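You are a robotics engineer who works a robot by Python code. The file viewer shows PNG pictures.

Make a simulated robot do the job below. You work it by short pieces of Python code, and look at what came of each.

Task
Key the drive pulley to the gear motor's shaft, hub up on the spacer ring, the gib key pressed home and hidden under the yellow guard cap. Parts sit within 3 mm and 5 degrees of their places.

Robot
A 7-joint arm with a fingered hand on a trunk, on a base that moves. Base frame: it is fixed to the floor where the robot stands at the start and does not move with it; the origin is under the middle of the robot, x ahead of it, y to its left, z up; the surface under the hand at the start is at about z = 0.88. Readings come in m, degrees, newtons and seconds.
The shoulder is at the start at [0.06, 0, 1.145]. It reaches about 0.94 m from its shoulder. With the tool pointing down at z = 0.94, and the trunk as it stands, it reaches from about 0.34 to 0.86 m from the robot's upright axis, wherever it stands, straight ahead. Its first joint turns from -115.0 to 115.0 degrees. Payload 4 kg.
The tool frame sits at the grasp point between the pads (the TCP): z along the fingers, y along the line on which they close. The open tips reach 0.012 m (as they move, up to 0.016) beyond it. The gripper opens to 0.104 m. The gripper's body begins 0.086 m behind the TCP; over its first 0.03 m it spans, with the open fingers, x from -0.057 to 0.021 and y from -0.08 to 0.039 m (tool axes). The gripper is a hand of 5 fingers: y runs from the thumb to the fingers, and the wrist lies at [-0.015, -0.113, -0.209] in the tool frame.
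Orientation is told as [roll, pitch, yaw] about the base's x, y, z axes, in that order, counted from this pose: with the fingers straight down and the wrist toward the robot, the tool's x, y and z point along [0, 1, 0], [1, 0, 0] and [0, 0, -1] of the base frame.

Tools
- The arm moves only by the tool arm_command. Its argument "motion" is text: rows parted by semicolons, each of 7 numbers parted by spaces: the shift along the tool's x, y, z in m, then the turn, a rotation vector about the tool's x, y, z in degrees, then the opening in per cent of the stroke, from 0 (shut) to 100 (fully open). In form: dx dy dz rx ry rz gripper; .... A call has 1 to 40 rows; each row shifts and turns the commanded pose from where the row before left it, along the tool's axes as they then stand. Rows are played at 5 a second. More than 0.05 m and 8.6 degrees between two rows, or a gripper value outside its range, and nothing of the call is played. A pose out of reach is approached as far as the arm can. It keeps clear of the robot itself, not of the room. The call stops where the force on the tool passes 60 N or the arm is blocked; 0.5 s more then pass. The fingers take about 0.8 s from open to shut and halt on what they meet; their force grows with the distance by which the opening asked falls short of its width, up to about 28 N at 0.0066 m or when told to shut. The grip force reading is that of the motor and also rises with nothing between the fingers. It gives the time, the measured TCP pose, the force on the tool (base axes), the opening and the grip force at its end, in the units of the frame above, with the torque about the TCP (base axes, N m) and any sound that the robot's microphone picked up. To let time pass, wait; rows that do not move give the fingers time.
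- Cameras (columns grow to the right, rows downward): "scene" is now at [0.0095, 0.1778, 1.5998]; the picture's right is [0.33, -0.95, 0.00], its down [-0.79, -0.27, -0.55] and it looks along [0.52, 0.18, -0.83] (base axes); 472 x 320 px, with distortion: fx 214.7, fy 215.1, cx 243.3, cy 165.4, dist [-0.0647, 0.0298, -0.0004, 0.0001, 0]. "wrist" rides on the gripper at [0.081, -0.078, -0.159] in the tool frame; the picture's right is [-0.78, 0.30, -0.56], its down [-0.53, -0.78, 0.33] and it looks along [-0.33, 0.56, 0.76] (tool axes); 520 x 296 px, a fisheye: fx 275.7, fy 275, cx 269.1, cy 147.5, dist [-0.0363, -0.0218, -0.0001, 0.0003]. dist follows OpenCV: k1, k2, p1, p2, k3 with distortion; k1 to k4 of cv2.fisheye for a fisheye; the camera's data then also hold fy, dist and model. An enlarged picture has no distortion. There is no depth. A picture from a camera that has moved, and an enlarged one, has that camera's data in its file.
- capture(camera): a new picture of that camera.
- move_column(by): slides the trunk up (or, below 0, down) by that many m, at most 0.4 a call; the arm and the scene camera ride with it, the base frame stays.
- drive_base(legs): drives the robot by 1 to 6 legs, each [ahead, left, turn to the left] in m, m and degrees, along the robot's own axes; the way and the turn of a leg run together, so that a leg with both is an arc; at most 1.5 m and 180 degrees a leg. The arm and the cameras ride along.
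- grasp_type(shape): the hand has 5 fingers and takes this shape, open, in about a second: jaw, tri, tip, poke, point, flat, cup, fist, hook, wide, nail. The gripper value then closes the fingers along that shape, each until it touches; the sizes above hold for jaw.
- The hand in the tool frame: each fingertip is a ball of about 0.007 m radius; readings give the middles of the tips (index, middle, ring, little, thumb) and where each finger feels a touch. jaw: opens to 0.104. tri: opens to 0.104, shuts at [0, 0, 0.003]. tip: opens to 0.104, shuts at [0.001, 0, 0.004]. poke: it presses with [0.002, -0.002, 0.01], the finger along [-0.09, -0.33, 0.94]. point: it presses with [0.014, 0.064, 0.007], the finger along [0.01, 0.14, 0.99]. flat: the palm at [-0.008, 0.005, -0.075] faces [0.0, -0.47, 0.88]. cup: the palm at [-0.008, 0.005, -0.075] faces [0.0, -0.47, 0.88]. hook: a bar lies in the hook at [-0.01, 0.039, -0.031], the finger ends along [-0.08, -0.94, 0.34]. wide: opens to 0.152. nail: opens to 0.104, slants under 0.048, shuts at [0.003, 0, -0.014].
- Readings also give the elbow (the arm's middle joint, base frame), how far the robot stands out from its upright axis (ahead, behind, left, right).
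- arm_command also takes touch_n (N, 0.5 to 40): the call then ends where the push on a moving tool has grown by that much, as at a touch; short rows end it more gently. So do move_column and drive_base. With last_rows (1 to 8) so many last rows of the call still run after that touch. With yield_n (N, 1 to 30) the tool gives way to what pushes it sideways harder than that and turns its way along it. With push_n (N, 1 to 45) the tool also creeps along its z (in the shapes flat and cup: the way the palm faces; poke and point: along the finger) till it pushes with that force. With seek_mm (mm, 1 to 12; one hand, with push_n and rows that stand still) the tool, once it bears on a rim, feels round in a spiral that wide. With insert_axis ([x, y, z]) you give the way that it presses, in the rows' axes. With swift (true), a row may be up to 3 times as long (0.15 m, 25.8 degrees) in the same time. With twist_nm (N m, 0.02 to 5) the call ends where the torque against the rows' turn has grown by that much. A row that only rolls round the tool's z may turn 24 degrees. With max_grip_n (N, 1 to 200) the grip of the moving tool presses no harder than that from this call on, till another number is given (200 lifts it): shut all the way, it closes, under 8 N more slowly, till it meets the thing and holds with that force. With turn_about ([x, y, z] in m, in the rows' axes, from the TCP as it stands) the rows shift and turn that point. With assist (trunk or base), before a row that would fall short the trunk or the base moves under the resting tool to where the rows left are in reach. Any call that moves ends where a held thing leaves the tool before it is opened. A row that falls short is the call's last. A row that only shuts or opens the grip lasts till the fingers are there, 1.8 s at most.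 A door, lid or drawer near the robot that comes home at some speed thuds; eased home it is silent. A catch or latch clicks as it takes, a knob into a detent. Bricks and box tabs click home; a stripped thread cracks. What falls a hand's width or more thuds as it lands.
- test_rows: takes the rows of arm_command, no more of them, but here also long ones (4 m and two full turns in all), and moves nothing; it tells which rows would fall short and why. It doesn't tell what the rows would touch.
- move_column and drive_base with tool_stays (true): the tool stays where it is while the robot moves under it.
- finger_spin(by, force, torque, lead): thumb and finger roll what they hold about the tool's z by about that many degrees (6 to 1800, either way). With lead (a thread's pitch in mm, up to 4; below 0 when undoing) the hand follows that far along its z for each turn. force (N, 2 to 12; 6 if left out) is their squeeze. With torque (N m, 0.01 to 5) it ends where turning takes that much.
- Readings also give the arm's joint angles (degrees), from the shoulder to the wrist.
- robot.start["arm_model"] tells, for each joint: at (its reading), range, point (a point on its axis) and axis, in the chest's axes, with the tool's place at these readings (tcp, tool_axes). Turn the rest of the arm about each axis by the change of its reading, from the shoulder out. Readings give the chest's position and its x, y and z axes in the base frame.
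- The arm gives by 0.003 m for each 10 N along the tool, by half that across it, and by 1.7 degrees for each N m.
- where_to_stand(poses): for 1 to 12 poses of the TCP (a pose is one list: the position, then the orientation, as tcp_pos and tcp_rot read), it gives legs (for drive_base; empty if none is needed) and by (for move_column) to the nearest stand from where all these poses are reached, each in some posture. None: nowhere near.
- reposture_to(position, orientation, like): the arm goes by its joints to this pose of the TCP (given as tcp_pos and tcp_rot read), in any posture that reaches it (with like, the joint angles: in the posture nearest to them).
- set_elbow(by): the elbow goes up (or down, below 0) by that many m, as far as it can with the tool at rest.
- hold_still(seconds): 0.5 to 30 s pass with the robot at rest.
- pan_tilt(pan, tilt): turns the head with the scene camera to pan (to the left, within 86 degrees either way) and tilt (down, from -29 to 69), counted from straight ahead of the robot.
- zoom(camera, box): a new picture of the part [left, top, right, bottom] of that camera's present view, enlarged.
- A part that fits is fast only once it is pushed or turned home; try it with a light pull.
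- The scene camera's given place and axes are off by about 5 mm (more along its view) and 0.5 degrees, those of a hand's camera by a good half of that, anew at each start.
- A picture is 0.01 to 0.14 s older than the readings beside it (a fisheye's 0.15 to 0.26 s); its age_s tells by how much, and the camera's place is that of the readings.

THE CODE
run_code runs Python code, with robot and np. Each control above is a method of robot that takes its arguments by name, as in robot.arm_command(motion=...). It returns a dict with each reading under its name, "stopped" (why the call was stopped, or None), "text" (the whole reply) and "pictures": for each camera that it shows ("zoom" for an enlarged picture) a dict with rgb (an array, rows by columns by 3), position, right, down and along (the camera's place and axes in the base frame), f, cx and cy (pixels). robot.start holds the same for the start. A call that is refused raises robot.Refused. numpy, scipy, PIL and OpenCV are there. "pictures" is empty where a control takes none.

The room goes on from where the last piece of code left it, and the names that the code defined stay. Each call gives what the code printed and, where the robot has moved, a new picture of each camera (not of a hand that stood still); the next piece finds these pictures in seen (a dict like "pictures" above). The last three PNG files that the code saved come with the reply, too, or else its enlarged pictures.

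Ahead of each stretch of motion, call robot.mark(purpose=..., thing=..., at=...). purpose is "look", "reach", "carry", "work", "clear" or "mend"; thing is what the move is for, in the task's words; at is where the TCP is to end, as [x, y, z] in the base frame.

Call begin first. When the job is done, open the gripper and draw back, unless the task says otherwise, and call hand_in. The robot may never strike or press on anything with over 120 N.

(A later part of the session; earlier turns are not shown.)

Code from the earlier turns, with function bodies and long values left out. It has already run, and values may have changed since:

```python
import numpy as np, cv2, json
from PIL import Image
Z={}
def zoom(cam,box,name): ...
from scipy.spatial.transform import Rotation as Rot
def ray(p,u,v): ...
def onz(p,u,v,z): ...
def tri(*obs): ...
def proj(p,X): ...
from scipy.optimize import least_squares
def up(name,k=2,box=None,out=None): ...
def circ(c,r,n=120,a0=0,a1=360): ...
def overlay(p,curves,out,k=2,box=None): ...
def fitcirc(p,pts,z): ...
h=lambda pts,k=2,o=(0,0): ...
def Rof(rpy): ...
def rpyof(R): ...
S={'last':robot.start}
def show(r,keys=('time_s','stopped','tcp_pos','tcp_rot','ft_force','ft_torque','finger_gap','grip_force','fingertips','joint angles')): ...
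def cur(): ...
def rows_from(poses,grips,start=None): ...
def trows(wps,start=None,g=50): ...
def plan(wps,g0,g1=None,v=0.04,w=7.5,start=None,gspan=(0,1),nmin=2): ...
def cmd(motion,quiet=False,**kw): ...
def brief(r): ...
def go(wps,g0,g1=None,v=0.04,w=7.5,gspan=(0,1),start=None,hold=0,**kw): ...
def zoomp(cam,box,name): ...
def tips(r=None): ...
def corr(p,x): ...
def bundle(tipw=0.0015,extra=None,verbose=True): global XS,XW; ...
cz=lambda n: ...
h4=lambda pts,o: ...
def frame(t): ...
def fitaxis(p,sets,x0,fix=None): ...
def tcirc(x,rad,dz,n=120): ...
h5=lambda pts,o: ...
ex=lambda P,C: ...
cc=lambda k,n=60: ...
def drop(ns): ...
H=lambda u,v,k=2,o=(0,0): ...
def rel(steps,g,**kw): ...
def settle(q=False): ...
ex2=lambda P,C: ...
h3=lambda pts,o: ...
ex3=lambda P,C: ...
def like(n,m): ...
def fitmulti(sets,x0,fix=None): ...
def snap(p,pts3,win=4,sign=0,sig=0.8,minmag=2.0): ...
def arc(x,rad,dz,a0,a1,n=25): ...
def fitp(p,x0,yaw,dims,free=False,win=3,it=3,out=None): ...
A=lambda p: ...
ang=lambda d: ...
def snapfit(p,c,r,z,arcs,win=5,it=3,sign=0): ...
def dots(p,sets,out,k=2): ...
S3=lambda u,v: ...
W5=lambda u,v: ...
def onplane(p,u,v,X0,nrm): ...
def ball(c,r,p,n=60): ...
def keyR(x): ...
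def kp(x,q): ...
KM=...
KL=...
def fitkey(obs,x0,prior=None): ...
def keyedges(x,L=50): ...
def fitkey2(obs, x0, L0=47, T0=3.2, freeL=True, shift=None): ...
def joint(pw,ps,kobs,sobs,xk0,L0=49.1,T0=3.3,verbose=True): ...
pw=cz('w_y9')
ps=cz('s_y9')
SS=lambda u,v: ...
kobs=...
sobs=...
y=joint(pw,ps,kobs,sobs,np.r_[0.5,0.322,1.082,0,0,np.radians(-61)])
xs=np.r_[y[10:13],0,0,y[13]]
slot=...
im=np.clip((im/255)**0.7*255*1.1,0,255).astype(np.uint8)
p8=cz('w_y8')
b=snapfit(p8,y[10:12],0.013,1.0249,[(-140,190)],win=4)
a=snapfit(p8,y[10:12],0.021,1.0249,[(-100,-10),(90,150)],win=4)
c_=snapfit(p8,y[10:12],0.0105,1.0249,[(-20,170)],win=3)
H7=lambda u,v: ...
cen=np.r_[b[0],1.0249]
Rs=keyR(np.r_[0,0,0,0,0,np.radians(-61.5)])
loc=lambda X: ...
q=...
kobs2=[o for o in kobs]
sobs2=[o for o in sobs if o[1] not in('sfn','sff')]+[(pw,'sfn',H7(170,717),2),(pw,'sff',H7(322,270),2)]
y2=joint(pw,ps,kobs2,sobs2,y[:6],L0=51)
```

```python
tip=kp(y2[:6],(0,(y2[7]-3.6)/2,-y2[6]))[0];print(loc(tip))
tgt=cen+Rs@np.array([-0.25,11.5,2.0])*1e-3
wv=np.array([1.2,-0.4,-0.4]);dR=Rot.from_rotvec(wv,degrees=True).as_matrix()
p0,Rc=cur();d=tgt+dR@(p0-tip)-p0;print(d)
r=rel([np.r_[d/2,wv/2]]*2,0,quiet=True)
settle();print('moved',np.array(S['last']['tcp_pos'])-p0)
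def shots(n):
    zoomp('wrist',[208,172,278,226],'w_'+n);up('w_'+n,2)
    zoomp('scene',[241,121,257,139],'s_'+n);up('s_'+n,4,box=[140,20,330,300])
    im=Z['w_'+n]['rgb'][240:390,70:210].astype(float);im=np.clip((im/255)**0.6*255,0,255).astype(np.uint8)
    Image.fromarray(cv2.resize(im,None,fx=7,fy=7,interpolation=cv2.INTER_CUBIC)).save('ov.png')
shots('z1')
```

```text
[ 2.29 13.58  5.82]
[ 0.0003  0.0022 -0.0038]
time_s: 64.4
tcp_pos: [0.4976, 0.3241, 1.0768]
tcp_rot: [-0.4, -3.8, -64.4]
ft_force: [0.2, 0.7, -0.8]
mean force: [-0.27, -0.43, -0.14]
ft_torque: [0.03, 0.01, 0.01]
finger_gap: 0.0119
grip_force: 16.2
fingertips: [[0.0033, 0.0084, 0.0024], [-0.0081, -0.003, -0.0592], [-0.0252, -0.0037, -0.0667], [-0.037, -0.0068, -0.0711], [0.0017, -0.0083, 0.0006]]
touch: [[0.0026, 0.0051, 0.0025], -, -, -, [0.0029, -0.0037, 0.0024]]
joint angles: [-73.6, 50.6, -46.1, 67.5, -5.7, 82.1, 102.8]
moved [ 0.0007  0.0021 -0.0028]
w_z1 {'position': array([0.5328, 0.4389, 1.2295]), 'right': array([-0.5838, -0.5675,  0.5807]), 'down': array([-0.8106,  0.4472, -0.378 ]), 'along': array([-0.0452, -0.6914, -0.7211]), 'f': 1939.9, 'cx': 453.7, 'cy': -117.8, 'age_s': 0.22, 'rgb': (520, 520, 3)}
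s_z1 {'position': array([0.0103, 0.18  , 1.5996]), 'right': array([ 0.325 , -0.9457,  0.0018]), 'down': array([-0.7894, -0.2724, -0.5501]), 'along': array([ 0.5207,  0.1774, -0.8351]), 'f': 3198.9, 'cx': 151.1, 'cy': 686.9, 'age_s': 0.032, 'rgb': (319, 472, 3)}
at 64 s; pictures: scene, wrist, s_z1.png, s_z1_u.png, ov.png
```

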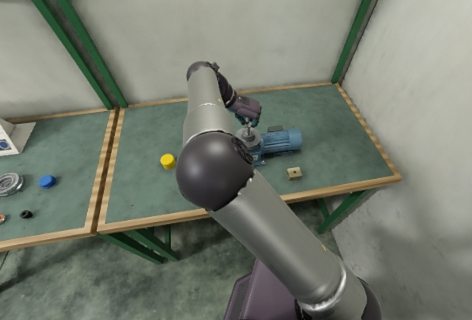

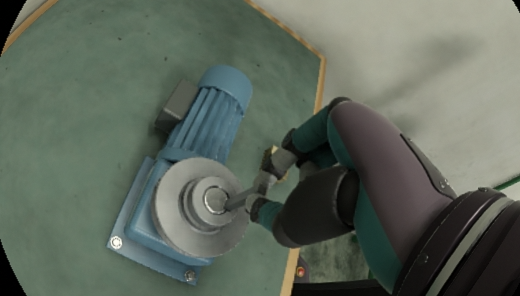

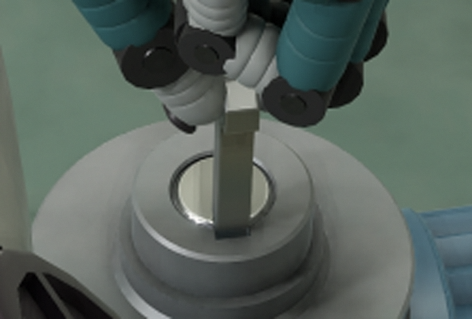

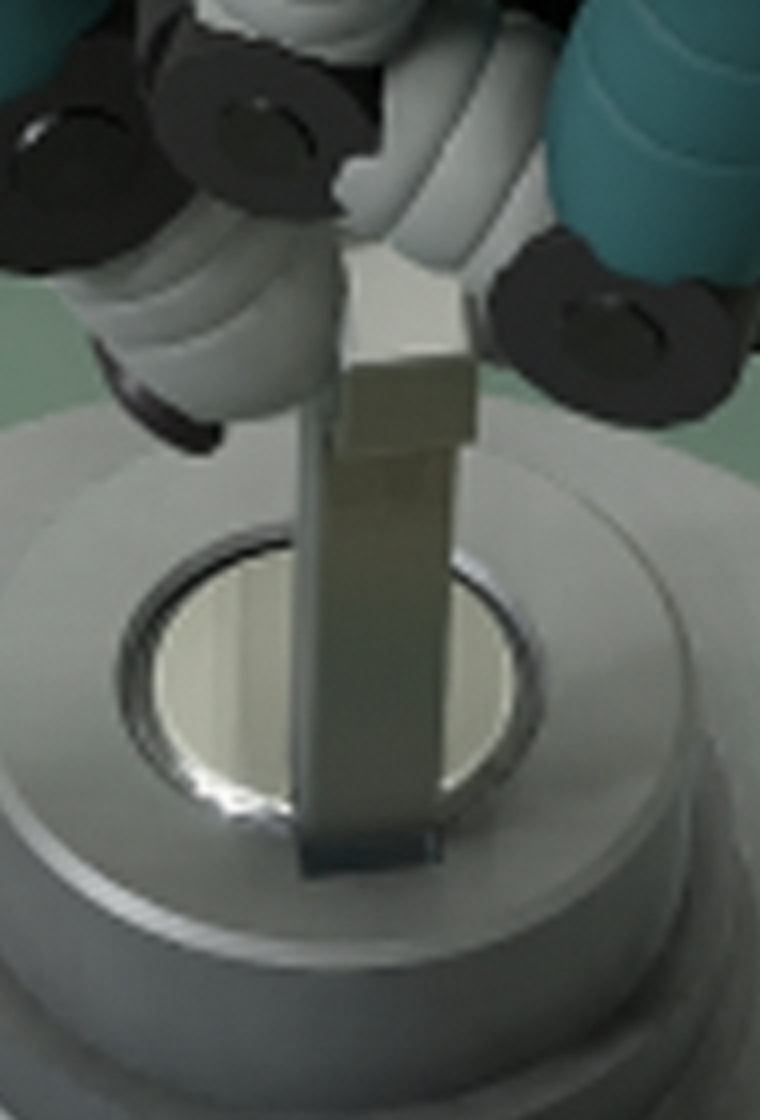

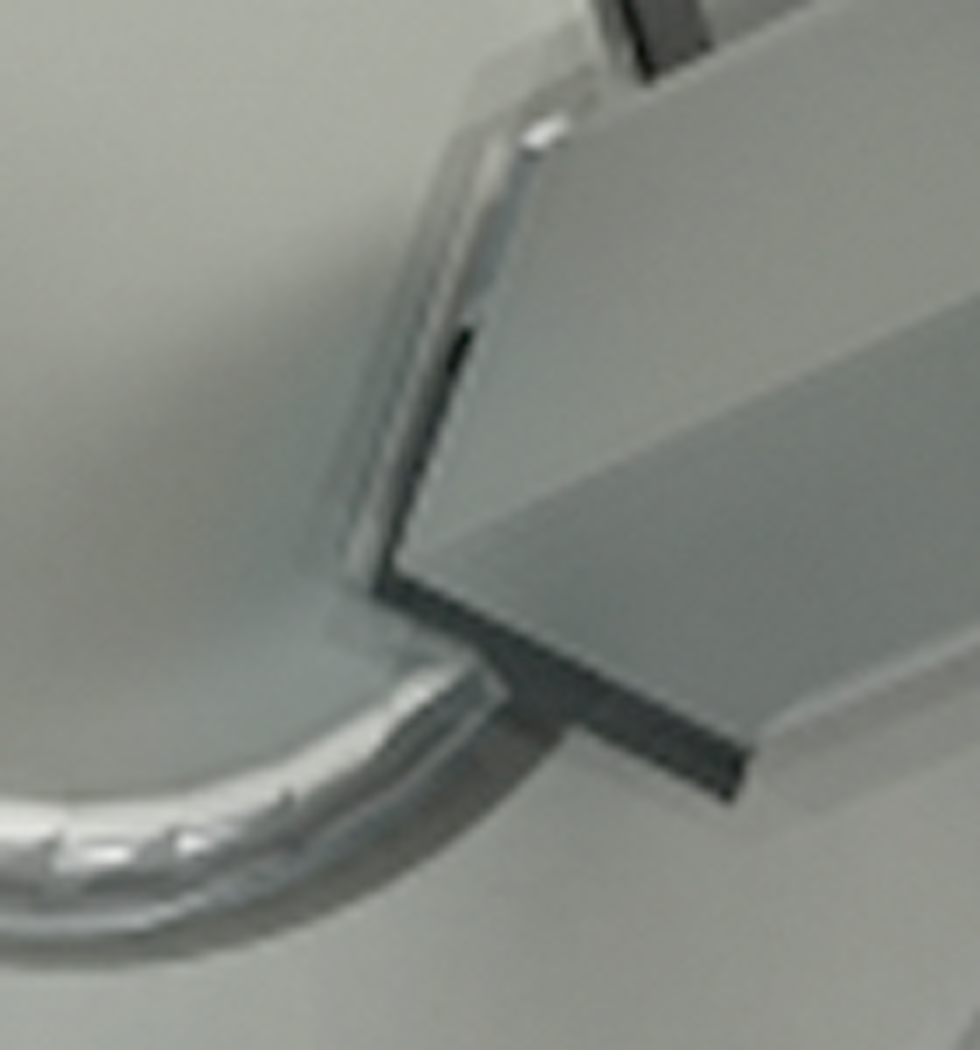

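```python
pw=cz('w_z1');ps=cz('s_z1');H7=lambda u,v:H(u,v,7,(70,240))
kobs=[(pw,k,H(*q),1.5) for k,q in(('tbf',(775,278)),('tbn',(738,420)),('ubf',(640,347)),('ubn',(598,483)),('tff',(886,341)))]
kobs+=[(pw,k,H7(*q),0.7) for k,q in(('ebn',(393,566)),('ebf',(537,155)),('efn',(748,738)))]
kobs+=[(ps,k,SS(*q),1.0) for k,q in(('efn',(312,843)),('eff',(441,828)),('ntn',(345,366)),('ntf',(474,353)),('nbn',(342,458)),('nbf',(471,443)),('bn',(298,500)),('ff',(455,500)),('ff',(446,700)))]
sobs=[(pw,k,H7(*q),0.7) for k,q in(('pon',(733,805)),('pin',(572,725)))]+[(pw,'sfn',H7(372,596),2)]
bb=snapfit(pw,cen,0.013,1.0249,[(-100,20),(80,180)],win=5);print(bb[:3])
sobs+=[(pw,'bore',q,1.5) for q in bb[3][::3]]
sobs+=[(ps,k,SS(*q),1) for k,q in(('pon',(302,880)),('pof',(441,864)),('bore',(115,680)),('bore',(160,580)),('bore',(260,527)),('bore',(545,680)),('bore',(150,770)))]
y3=joint(pw,ps,kobs,sobs,y2[:6],L0=51,T0=3.4)
cen=y3[10:13]
for k,q in (('ebf',(4,-3.6)),('ebn',(-4,-3.6)),('efn',(-4,y3[7])),('eff',(4,y3[7]))): print(k,loc(kp(y3[:6],(*q,-y3[6]))[0]))
for nm,q,dz in (('pon',(733,805),0),('pin',(572,725),0),('sfn',(372,596),-0.0006)): print(nm,loc(onz(pw,*H7(*q),cen[2]+dz)))
for dz in (0.001,0.002,0.003,0.004): print(dz,[loc(onz(pw,*H7(*q),cen[2]+dz))[:2] for q in ((393,566),(537,155),(748,738))])
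```

```text
(array([0.5102, 0.3293]), np.float64(0.013053874377215348), np.float64(2.0912580586380722e-05))
key tilt,yaw [  0.2196  -0.0452 -61.485 ] sd [0.1647 0.1077 0.4321] L,T,shift [51.2165  3.3845 -2.4779 -3.9935] 
hub [0.5102 0.3294 1.0252] yaws [-62.8554 -57.8055] 13.043852894652924 max 2.9817421377666573
tip - slot (across, outward, up) mm [-0.4772 -0.7801  1.8265] sd [0.1791 0.0931 0.1939]
ebf [3.74 7.43 1.82]
ebn [-4.26  7.44  1.85]
efn [-4.25 14.42  1.83]
eff [ 3.75 14.42  1.81]
pon [-4.58 15.35  0.  ]
pin [-4.55 12.1   0.  ]
sfn [-3.8   8.17 -0.6 ]
0.001 [array([-3.82,  7.73]), array([3.84, 7.76]), array([-3.81, 14.8 ])]
0.002 [array([-4.23,  7.34]), array([3.39, 7.37]), array([-4.22, 14.38])]
0.003 [array([-4.64,  6.95]), array([2.95, 6.98]), array([-4.63, 13.95])]
0.004 [array([-5.04,  6.55]), array([2.5 , 6.59]), array([-5.04, 13.53])]
at 64 s; pictures: none, as the robot has not moved
```

```python
robot.mark(purpose='work',thing='gib key',at=[0.4975,0.3235,1.04])
d=Rs@np.array([0.35,0.65,0])*1e-3;print(d)
p0,_=cur()
r=rel([d+[0,0,-0.0003],(0,0,-0.0007)]+[(0,0,-0.001)]*6,0,touch_n=2.5)
print('moved',Rs.T@(np.array(r['tcp_pos'])-p0)*1e3)
shots('z2')
```

```text
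[-0.0004 -0.0006  0.    ]
time_s: 66.6
tcp_pos: [0.4954, 0.3241, 1.0671]
tcp_rot: [-0.5, -3.8, -64.4]
ft_force: [-0.6, -0.1, 0.1]
ft_torque: [0.01, -0.02, 0.02]
finger_gap: 0.0113
grip_force: 16.2
fingertips: [[0.0033, 0.0084, 0.0024], [-0.0081, -0.003, -0.0592], [-0.0252, -0.0037, -0.0667], [-0.037, -0.0068, -0.0711], [0.0035, -0.0093, 0.003]]
touch: [[0.0023, 0.0047, 0.0014], -, -, -, [0.0026, -0.0027, 0.0027]]
joint angles: [-73.7, 51.0, -45.9, 68.1, -5.6, 81.3, 103.3]
joints allow a turn about the tool's z of: [50.0, -240.0]
moved [-1.0497  1.9334 -9.7   ]
w_z2 {'position': array([0.5322, 0.4398, 1.2215]), 'right': array([-0.5835, -0.5674,  0.581 ]), 'down': array([-0.8108,  0.4477, -0.3771]), 'along': array([-0.0461, -0.691 , -0.7213]), 'f': 1939.9, 'cx': 453.7, 'cy': -117.8, 'age_s': 0.211, 'rgb': (520, 520, 3)}
s_z2 {'position': array([0.0103, 0.18  , 1.5996]), 'right': array([ 0.325 , -0.9457,  0.0018]), 'down': array([-0.7894, -0.2724, -0.5501]), 'along': array([ 0.5207,  0.1774, -0.8351]), 'f': 3198.9, 'cx': 151.1, 'cy': 686.9, 'age_s': 0.023, 'rgb': (319, 472, 3)}
at 67 s; pictures: scene, wrist, s_z2.png, s_z2_u.png, ov.png
```

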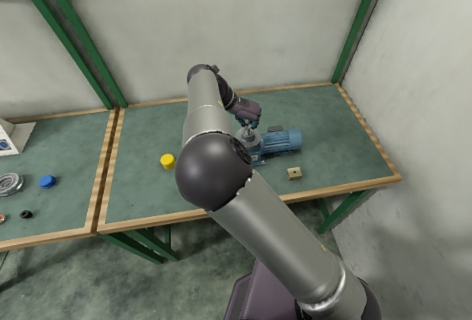

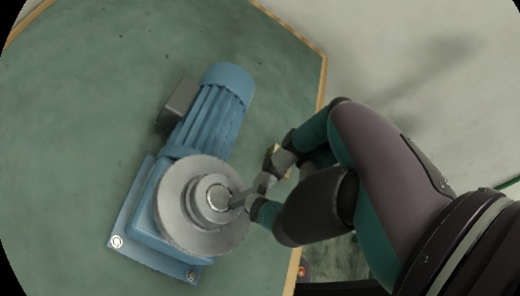

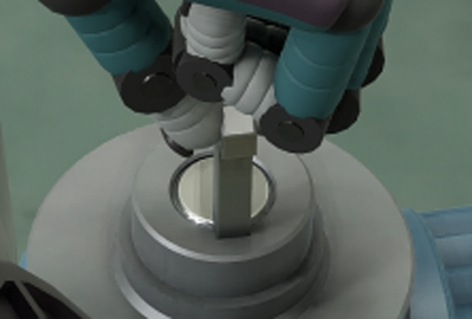

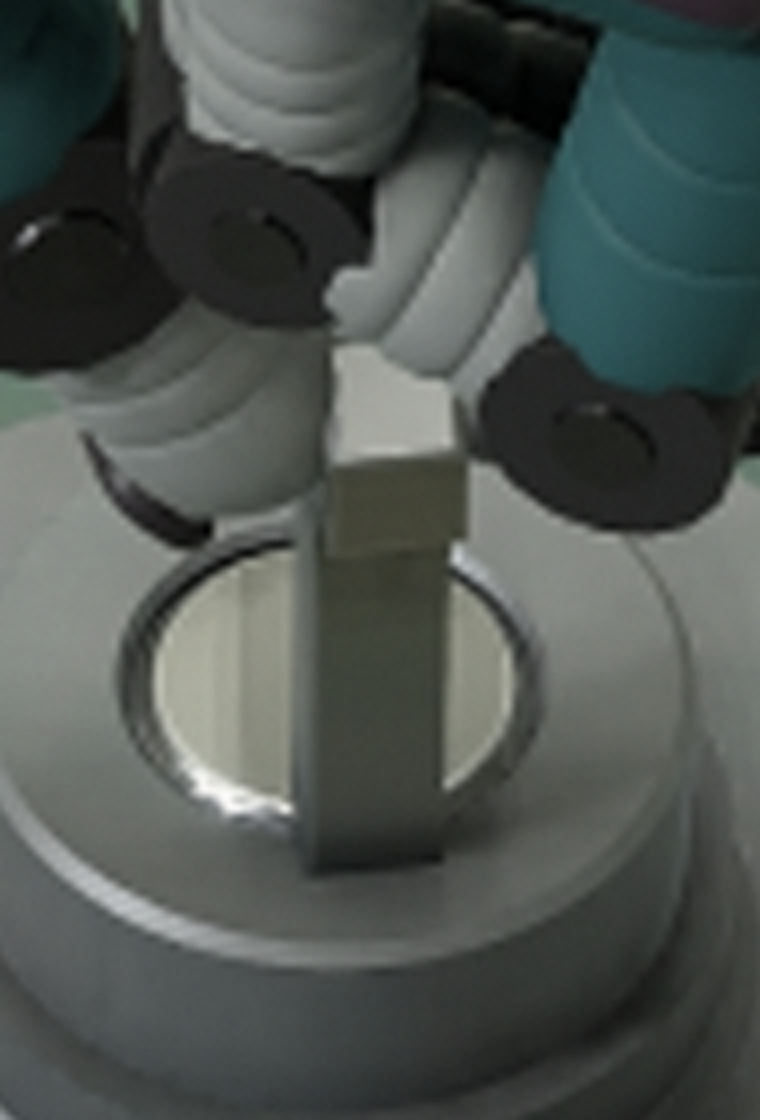

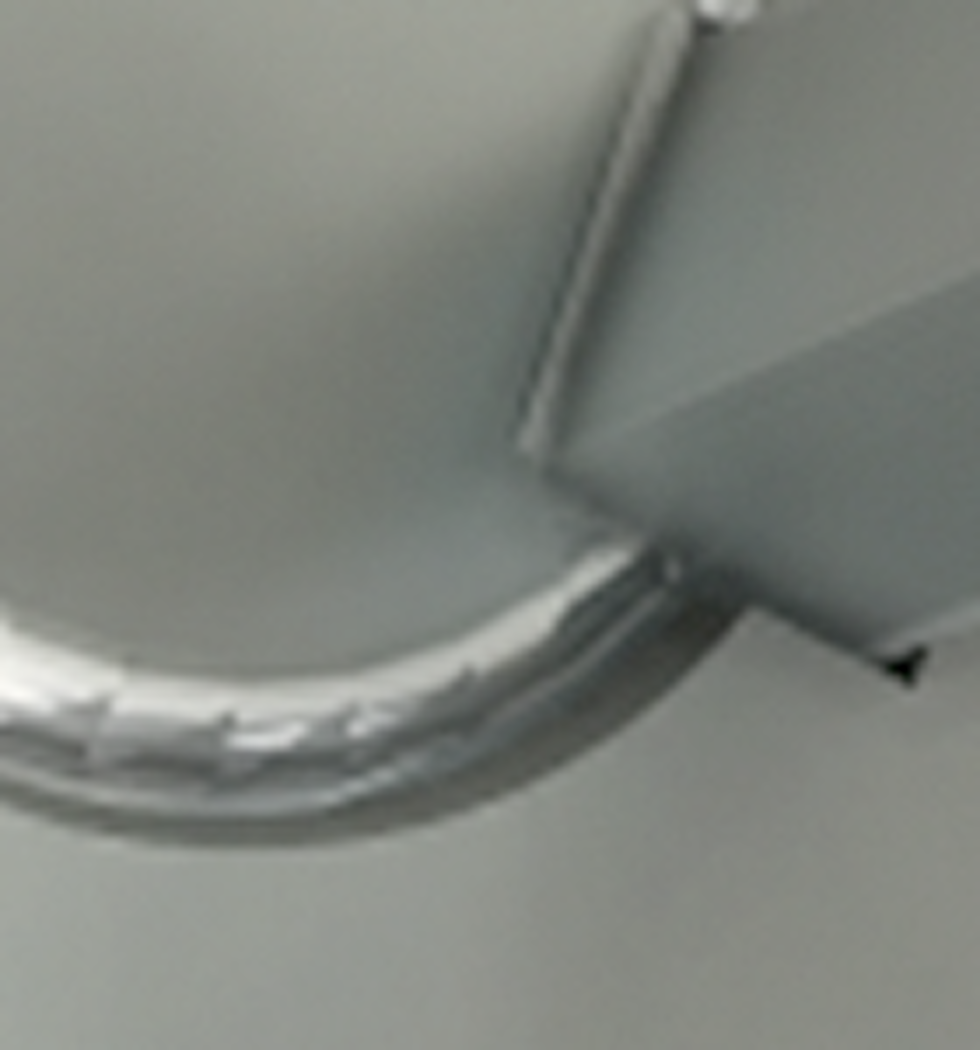

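```python
p0,_=cur()
d=Rs@np.array([0.4,-0.4,0])*1e-3
r=rel([d+[0,0,-0.003]]+[(0,0,-0.003)]*5+[(0,0,-0.002)]*6,0,touch_n=7)
print('moved',Rs.T@(np.array(r['tcp_pos'])-p0)*1e3)
zoomp('wrist',[215,150,300,230],'w_z3');zoomp('scene',[238,122,260,142],'s_z3');up('s_z3',2)
```

```text
time_s: 68.2
tcp_pos: [0.4979, 0.3246, 1.0603]
tcp_rot: [-0.5, -3.7, -64.4]
ft_force: [0.4, 0.5, -3.6]
ft_torque: [0.0, 0.04, 0.01]
finger_gap: 0.0091
grip_force: 16.2
fingertips: [[0.0007, 0.0078, 0.003], [-0.0081, -0.003, -0.0592], [-0.0252, -0.0037, -0.0667], [-0.037, -0.0068, -0.0711], [0.0021, -0.0096, 0.0026]]
touch: [[0.0009, 0.0048, 0.0018], -, -, -, [0.002, -0.0042, 0.0018]]
joint angles: [-73.5, 51.6, -45.6, 68.4, -5.4, 80.5, 103.6]
joints allow a turn about the tool's z of: [50.0, -250.0]
stopped in row 6: the force on the tool changed by as much as was asked; the commanded pose now lies on the row's line, as far along as the tool got
moved [ 0.7535 -2.4356 -6.8   ]
w_z3 {'position': array([0.534 , 0.4387, 1.2134]), 'right': array([-0.5826, -0.5675,  0.5818]), 'down': array([-0.8114,  0.4475, -0.3761]), 'along': array([-0.0469, -0.6911, -0.7211]), 'f': 1609.0, 'cx': 332.0, 'cy': -1.0, 'age_s': 0.214, 'rgb': (520, 520, 3)}
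s_z3 {'position': array([0.0106, 0.1803, 1.5994]), 'right': array([ 0.325 , -0.9457,  0.0019]), 'down': array([-0.7896, -0.2725, -0.5499]), 'along': array([ 0.5206,  0.1772, -0.8352]), 'f': 3198.9, 'cx': 150.4, 'cy': 656.9, 'age_s': 0.027, 'rgb': (319, 472, 3)}
at 68 s; pictures: scene, wrist, w_z3.png, s_z3.png, s_z3_u.png
```

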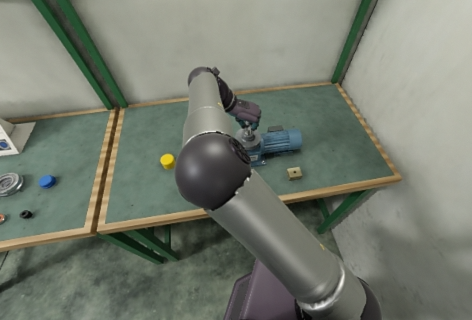

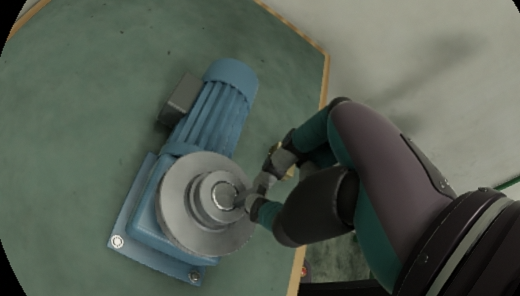

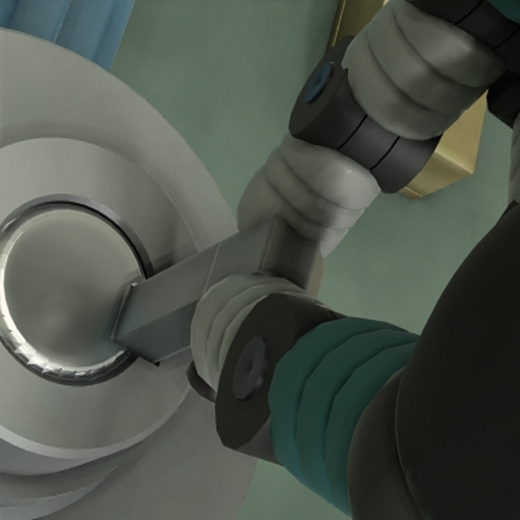

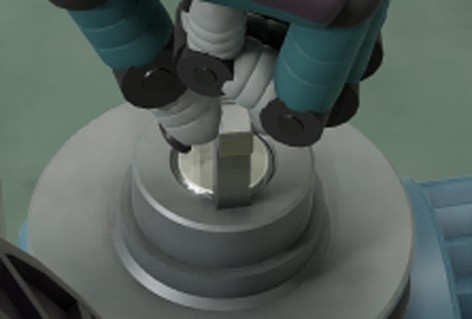

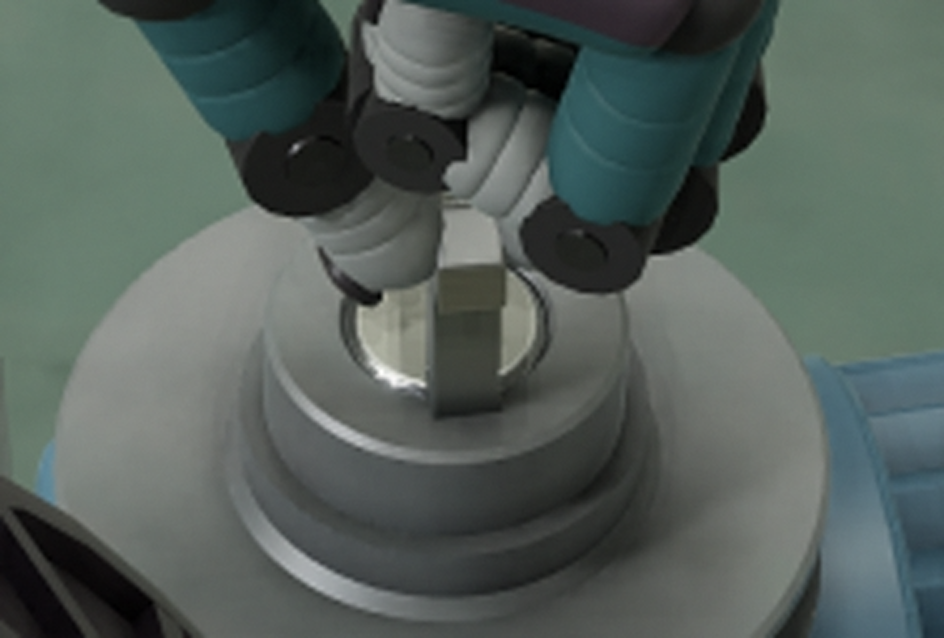

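```python
p0,_=cur()
r=rel([(0,0,-0.0015)]*15,0,touch_n=18)
print('moved',Rs.T@(np.array(r['tcp_pos'])-p0)*1e3)
zoomp('wrist',[215,150,300,230],'w_z4');zoomp('scene',[238,122,260,142],'s_z4');up('s_z4',2)
```

```text
time_s: 71.8
tcp_pos: [0.4944, 0.3294, 1.045]
tcp_rot: [-0.2, -3.4, -64.1]
ft_force: [-1.7, 11.1, 8.4]
ft_torque: [-0.04, 0.04, -0.05]
finger_gap: 0.0028
grip_force: 15.6
fingertips: [[0.0061, -0.0063, -0.0017], [-0.0081, -0.003, -0.0592], [-0.0252, -0.0037, -0.0667], [-0.037, -0.0068, -0.0711], [-0.0023, -0.0003, 0.0005]]
touch: [[0.0027, 0.0064, -0.0129], -, -, -, [-0.0007, 0.0039, 0.0003]]
joint angles: [-73.7, 52.8, -45.0, 69.1, -4.8, 78.8, 104.7]
joints allow a turn about the tool's z of: [50.0, -250.0]
moved [ -5.8884   0.7855 -15.3   ]
w_z4 {'position': array([0.5297, 0.4437, 1.1981]), 'right': array([-0.5824, -0.574 ,  0.5755]), 'down': array([-0.8119,  0.4456, -0.3771]), 'along': array([-0.04  , -0.687 , -0.7256]), 'f': 1609.0, 'cx': 332.0, 'cy': -1.0, 'age_s': 0.216, 'rgb': (520, 520, 3)}
s_z4 {'position': array([0.0091, 0.1818, 1.5994]), 'right': array([ 0.3251, -0.9457,  0.0031]), 'down': array([-0.789 , -0.2731, -0.5504]), 'along': array([ 0.5213,  0.1765, -0.8349]), 'f': 3198.9, 'cx': 150.4, 'cy': 656.9, 'age_s': 0.028, 'rgb': (319, 472, 3)}
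at 72 s; pictures: scene, wrist, w_z4.png, s_z4.png, s_z4_u.png
```

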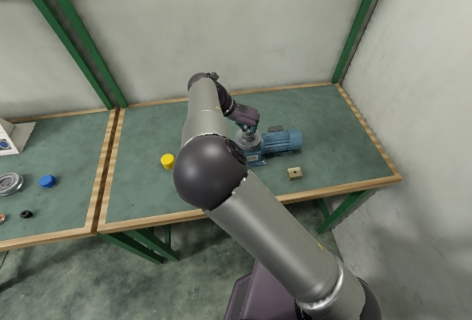

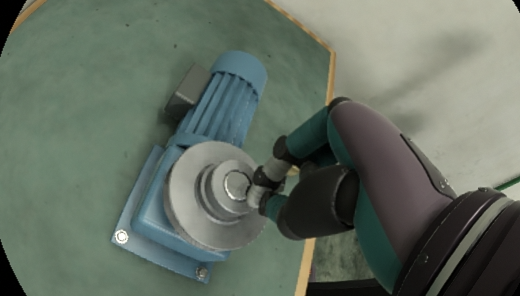

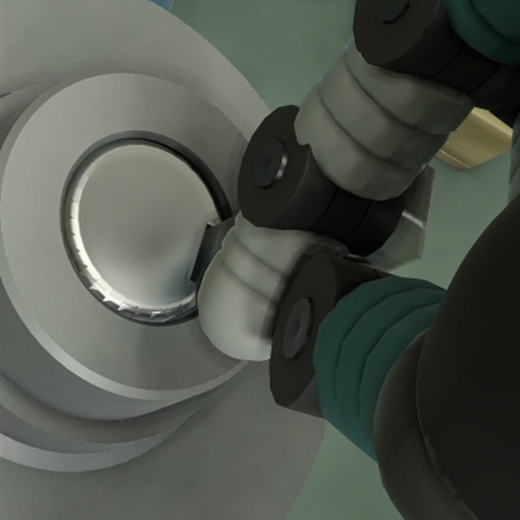

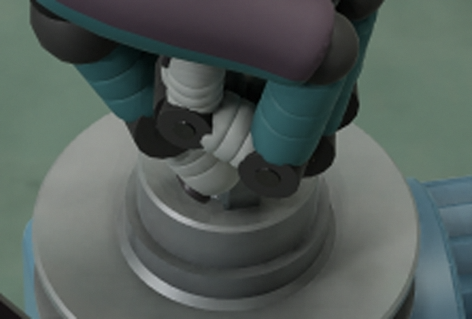

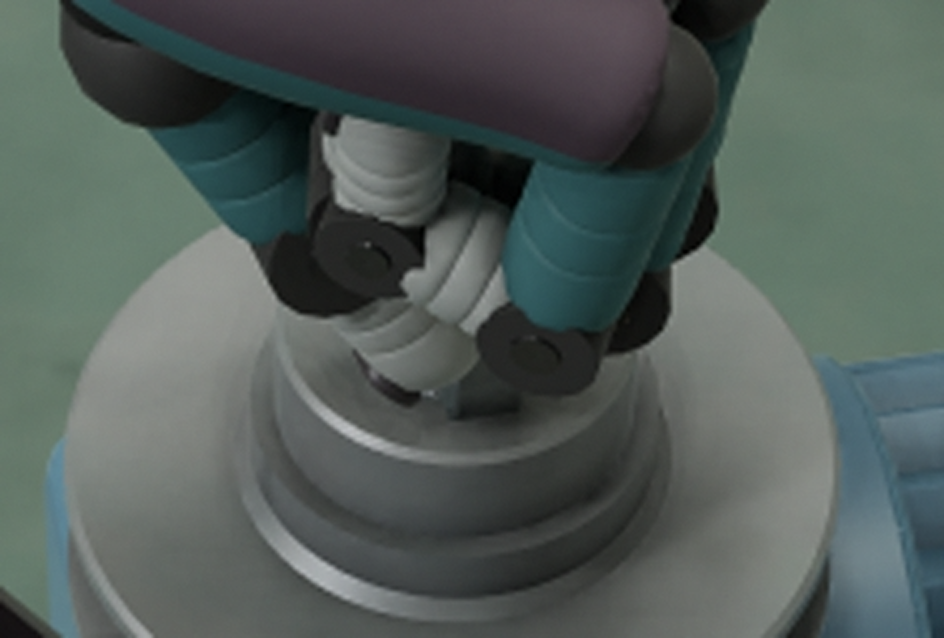

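```python
robot.mark(purpose='mend',thing='gib key',at=[0.497,0.325,1.085])
r=rel([(0,0,0.0005),(0,0,0.001),(0,0,0.001),(0,0,0.001)],[8,16,26,34])
zoomp('wrist',[215,150,300,230],'w_z5');zoomp('scene',[238,122,260,142],'s_z5');up('s_z5',2)
```

```text
time_s: 74.7
tcp_pos: [0.4951, 0.3394, 1.0444]
tcp_rot: [0.1, -2.8, -63.3]
ft_force: [3.1, 30.4, 0.7]
ft_torque: [0.08, 0.02, 0.17]
finger_gap: 0.0266
grip_force: 0.1
fingertips: [[0.0037, 0.0069, -0.0001], [-0.0096, -0.0044, -0.0473], [-0.0249, -0.006, -0.056], [-0.0365, -0.0079, -0.0621], [0.0, -0.0257, 0.0031]]
touch: [[-0.0002, 0.0131, 0.0028], -, -, -, -]
joint angles: [-73.8, 52.6, -44.7, 68.8, -4.5, 78.4, 104.4]
joints allow a turn about the tool's z of: [50.0, -250.0]
w_z5 {'position': array([0.5287, 0.4528, 1.1992]), 'right': array([-0.5729, -0.5887,  0.5703]), 'down': array([-0.819 ,  0.438 , -0.3707]), 'along': array([-0.0315, -0.6795, -0.733 ]), 'f': 1609.0, 'cx': 332.0, 'cy': -1.0, 'age_s': 0.208, 'rgb': (520, 520, 3)}
s_z5 {'position': array([0.0104, 0.1866, 1.5989]), 'right': array([ 0.3255, -0.9455,  0.0056]), 'down': array([-0.7894, -0.275 , -0.5488]), 'along': array([ 0.5205,  0.1742, -0.8359]), 'f': 3198.9, 'cx': 150.4, 'cy': 656.9, 'age_s': 0.019, 'rgb': (319, 472, 3)}
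at 75 s; pictures: scene, wrist, w_z5.png, s_z5.png, s_z5_u.png
```

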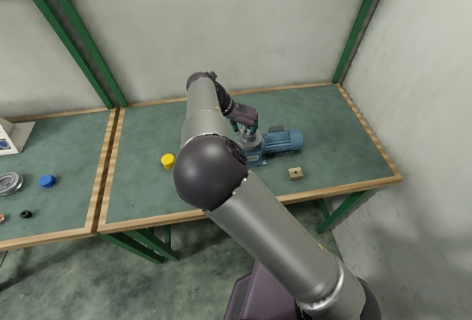

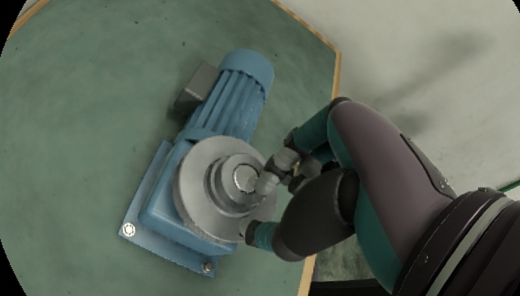

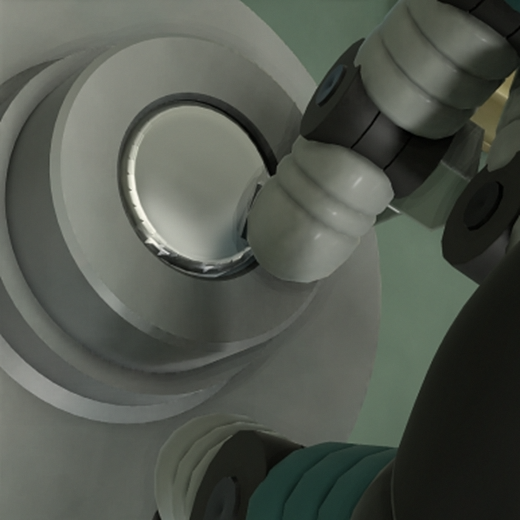

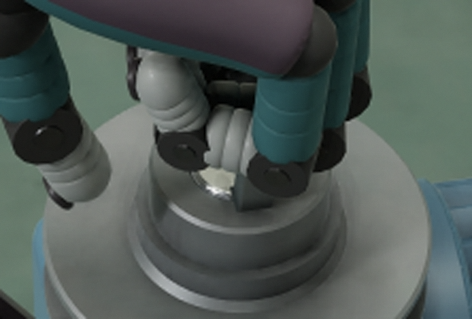

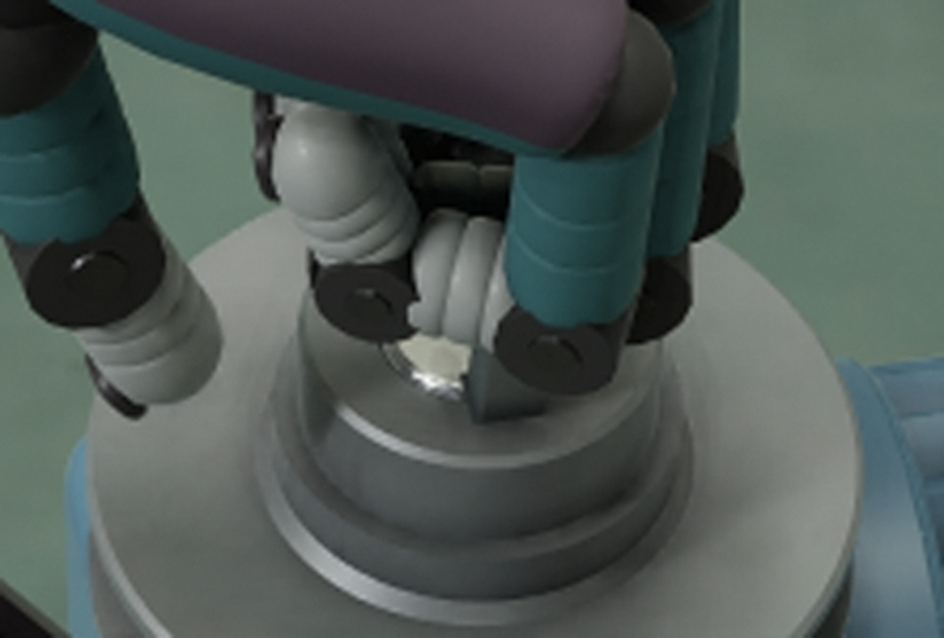

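```python
r=cmd('0.001 -0.008 0 0 0 0 30; 0.002 -0.008 0 0 0 0 26; 0.003 -0.006 -0.001 0 0 0 22; 0.002 0 -0.002 0 0 0 22')
zoomp('wrist',[215,140,310,225],'w_z6');zoomp('scene',[236,120,260,142],'s_z6');up('s_z6',2)
```

```text
time_s: 78.4
tcp_pos: [0.4924, 0.3533, 1.0451]
tcp_rot: [-0.4, -3.4, -63.9]
ft_force: [-3.3, 12.2, 1.2]
ft_torque: [-0.01, 0.0, 0.02]
finger_gap: 0.0215
grip_force: 0.1
fingertips: [[0.0002, 0.0198, 0.0045], [-0.0087, -0.0032, -0.0473], [-0.0249, -0.006, -0.056], [-0.0365, -0.0079, -0.0621], [0.0003, -0.0194, 0.0024]]
touch: [[-0.0029, 0.0262, 0.0048], -, -, -, -]
joint angles: [-73.5, 54.7, -44.1, 64.4, -4.0, 82.1, 105.4]
joints allow a turn about the tool's z of: [40.0, -240.0]
w_z6 {'position': array([0.5274, 0.466 , 1.1991]), 'right': array([-0.5792, -0.575 ,  0.5778]), 'down': array([-0.8142,  0.444 , -0.3742]), 'along': array([-0.0414, -0.6872, -0.7253]), 'f': 1445.4, 'cx': 296.7, 'cy': 66.4, 'age_s': 0.219, 'rgb': (520, 520, 3)}
s_z6 {'position': array([0.0092, 0.1827, 1.5993]), 'right': array([ 0.3253, -0.9456,  0.0036]), 'down': array([-0.789 , -0.2735, -0.5501]), 'along': array([ 0.5212,  0.1761, -0.8351]), 'f': 3099.7, 'cx': 167.9, 'cy': 656.3, 'age_s': 0.031, 'rgb': (319, 472, 3)}
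at 78 s; pictures: scene, wrist, w_z6.png, s_z6.png, s_z6_u.png
```

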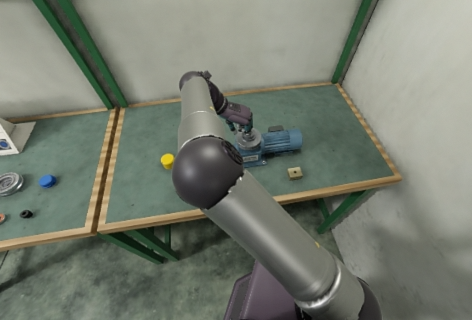

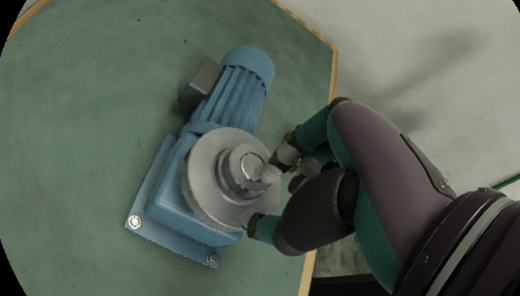

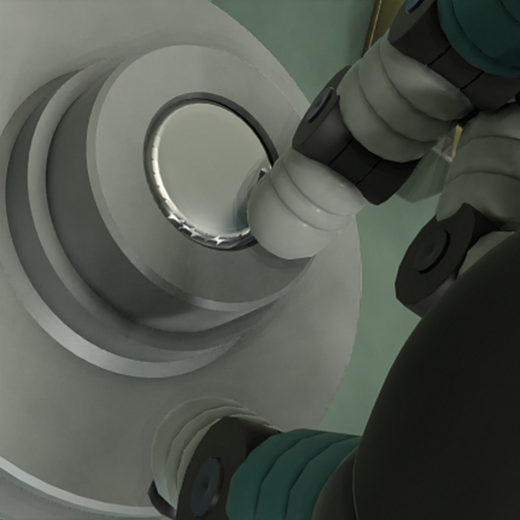

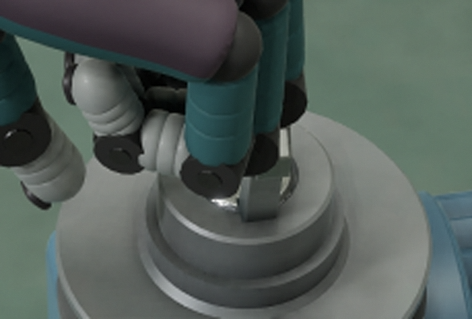

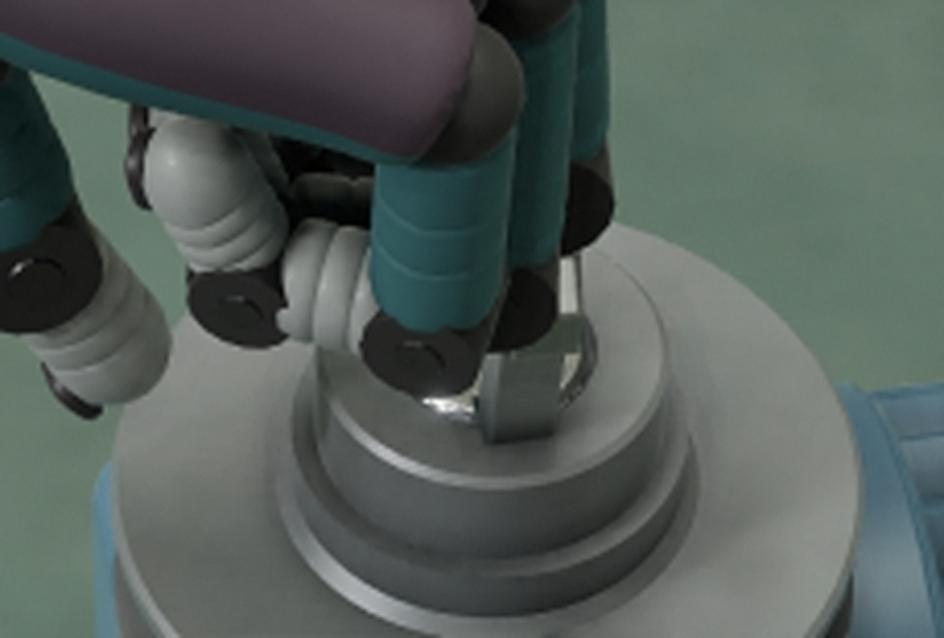

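```python
r=cmd('0.003 -0.005 0 0 0 0 22; 0.004 -0.004 -0.002 0 0 0 22; 0.002 -0.001 -0.006 0 0 0 22')
zoomp('wrist',[215,120,310,215],'w_z7');zoomp('scene',[236,120,260,142],'s_z7');up('s_z7',2)
```

```text
time_s: 79.7
tcp_pos: [0.4977, 0.3613, 1.0514]
tcp_rot: [-0.6, -3.7, -64.5]
ft_force: [0.2, -0.2, -0.1]
ft_torque: [0.0, -0.01, 0.01]
finger_gap: 0.0239
grip_force: 0.0
fingertips: [[-0.0003, 0.0218, 0.0057], [-0.0095, -0.004, -0.0471], [-0.0249, -0.006, -0.056], [-0.0365, -0.0079, -0.0621], [0.0003, -0.0194, 0.0024]]
joint angles: [-72.2, 56.1, -43.9, 60.2, -3.8, 85.1, 105.2]
joints allow a turn about the tool's z of: [40.0, -240.0]
w_z7 {'position': array([0.535 , 0.4748, 1.2042]), 'right': array([-0.5841, -0.5661,  0.5818]), 'down': array([-0.8102,  0.4498, -0.3759]), 'along': array([-0.0489, -0.6909, -0.7213]), 'f': 1455.6, 'cx': 296.6, 'cy': 148.2, 'age_s': 0.214, 'rgb': (520, 520, 3)}
s_z7 {'position': array([0.0104, 0.1802, 1.5996]), 'right': array([ 0.3247, -0.9458,  0.002 ]), 'down': array([-0.7895, -0.2722, -0.5501]), 'along': array([ 0.5208,  0.177 , -0.8351]), 'f': 3099.7, 'cx': 167.9, 'cy': 656.3, 'age_s': 0.026, 'rgb': (319, 472, 3)}
at 80 s; pictures: scene, wrist, w_z7.png, s_z7.png, s_z7_u.png
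```

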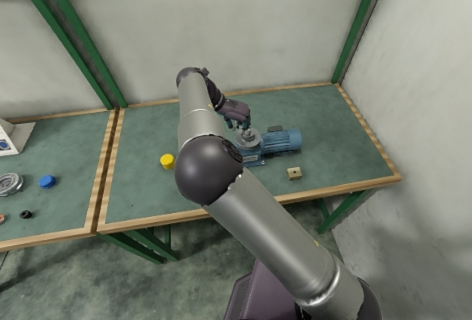

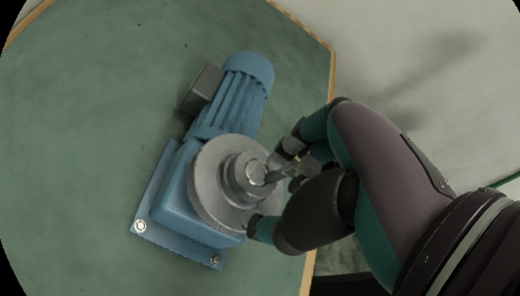

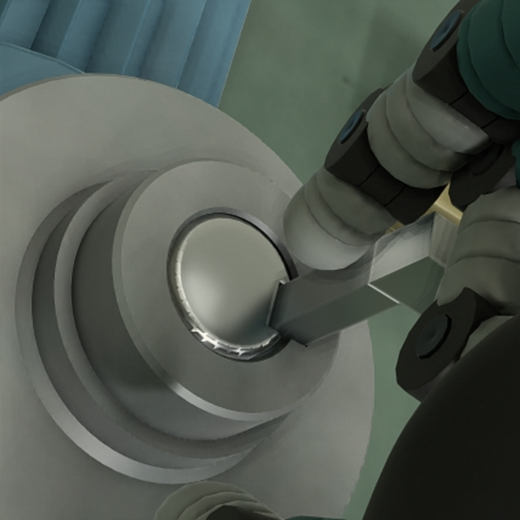

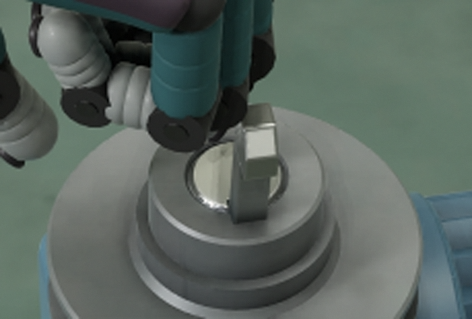

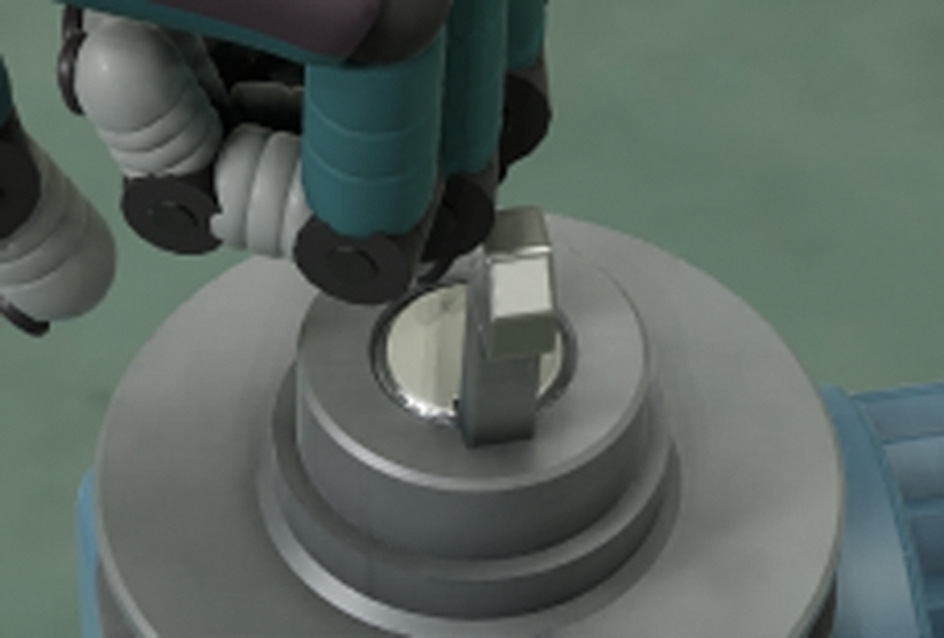

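```python
zoomp('wrist',[250,140,310,195],'w_z8');up('w_z8',2)
zoomp('scene',[241,122,257,140],'s_z8');up('s_z8',4,box=[150,60,340,300])
```

```text
w_z8 {'position': array([0.535 , 0.4748, 1.2042]), 'right': array([-0.5841, -0.5661,  0.5818]), 'down': array([-0.8102,  0.4498, -0.3759]), 'along': array([-0.0489, -0.6909, -0.7213]), 'f': 1939.9, 'cx': 181.1, 'cy': 115.5, 'age_s': 0.214, 'rgb': (520, 520, 3)}
s_z8 {'position': array([0.0104, 0.1802, 1.5996]), 'right': array([ 0.3247, -0.9458,  0.002 ]), 'down': array([-0.7895, -0.2722, -0.5501]), 'along': array([ 0.5208,  0.177 , -0.8351]), 'f': 3198.9, 'cx': 151.1, 'cy': 671.5, 'age_s': 0.026, 'rgb': (319, 472, 3)}
at 80 s; pictures: w_z8_u.png, s_z8.png, s_z8_u.png
```

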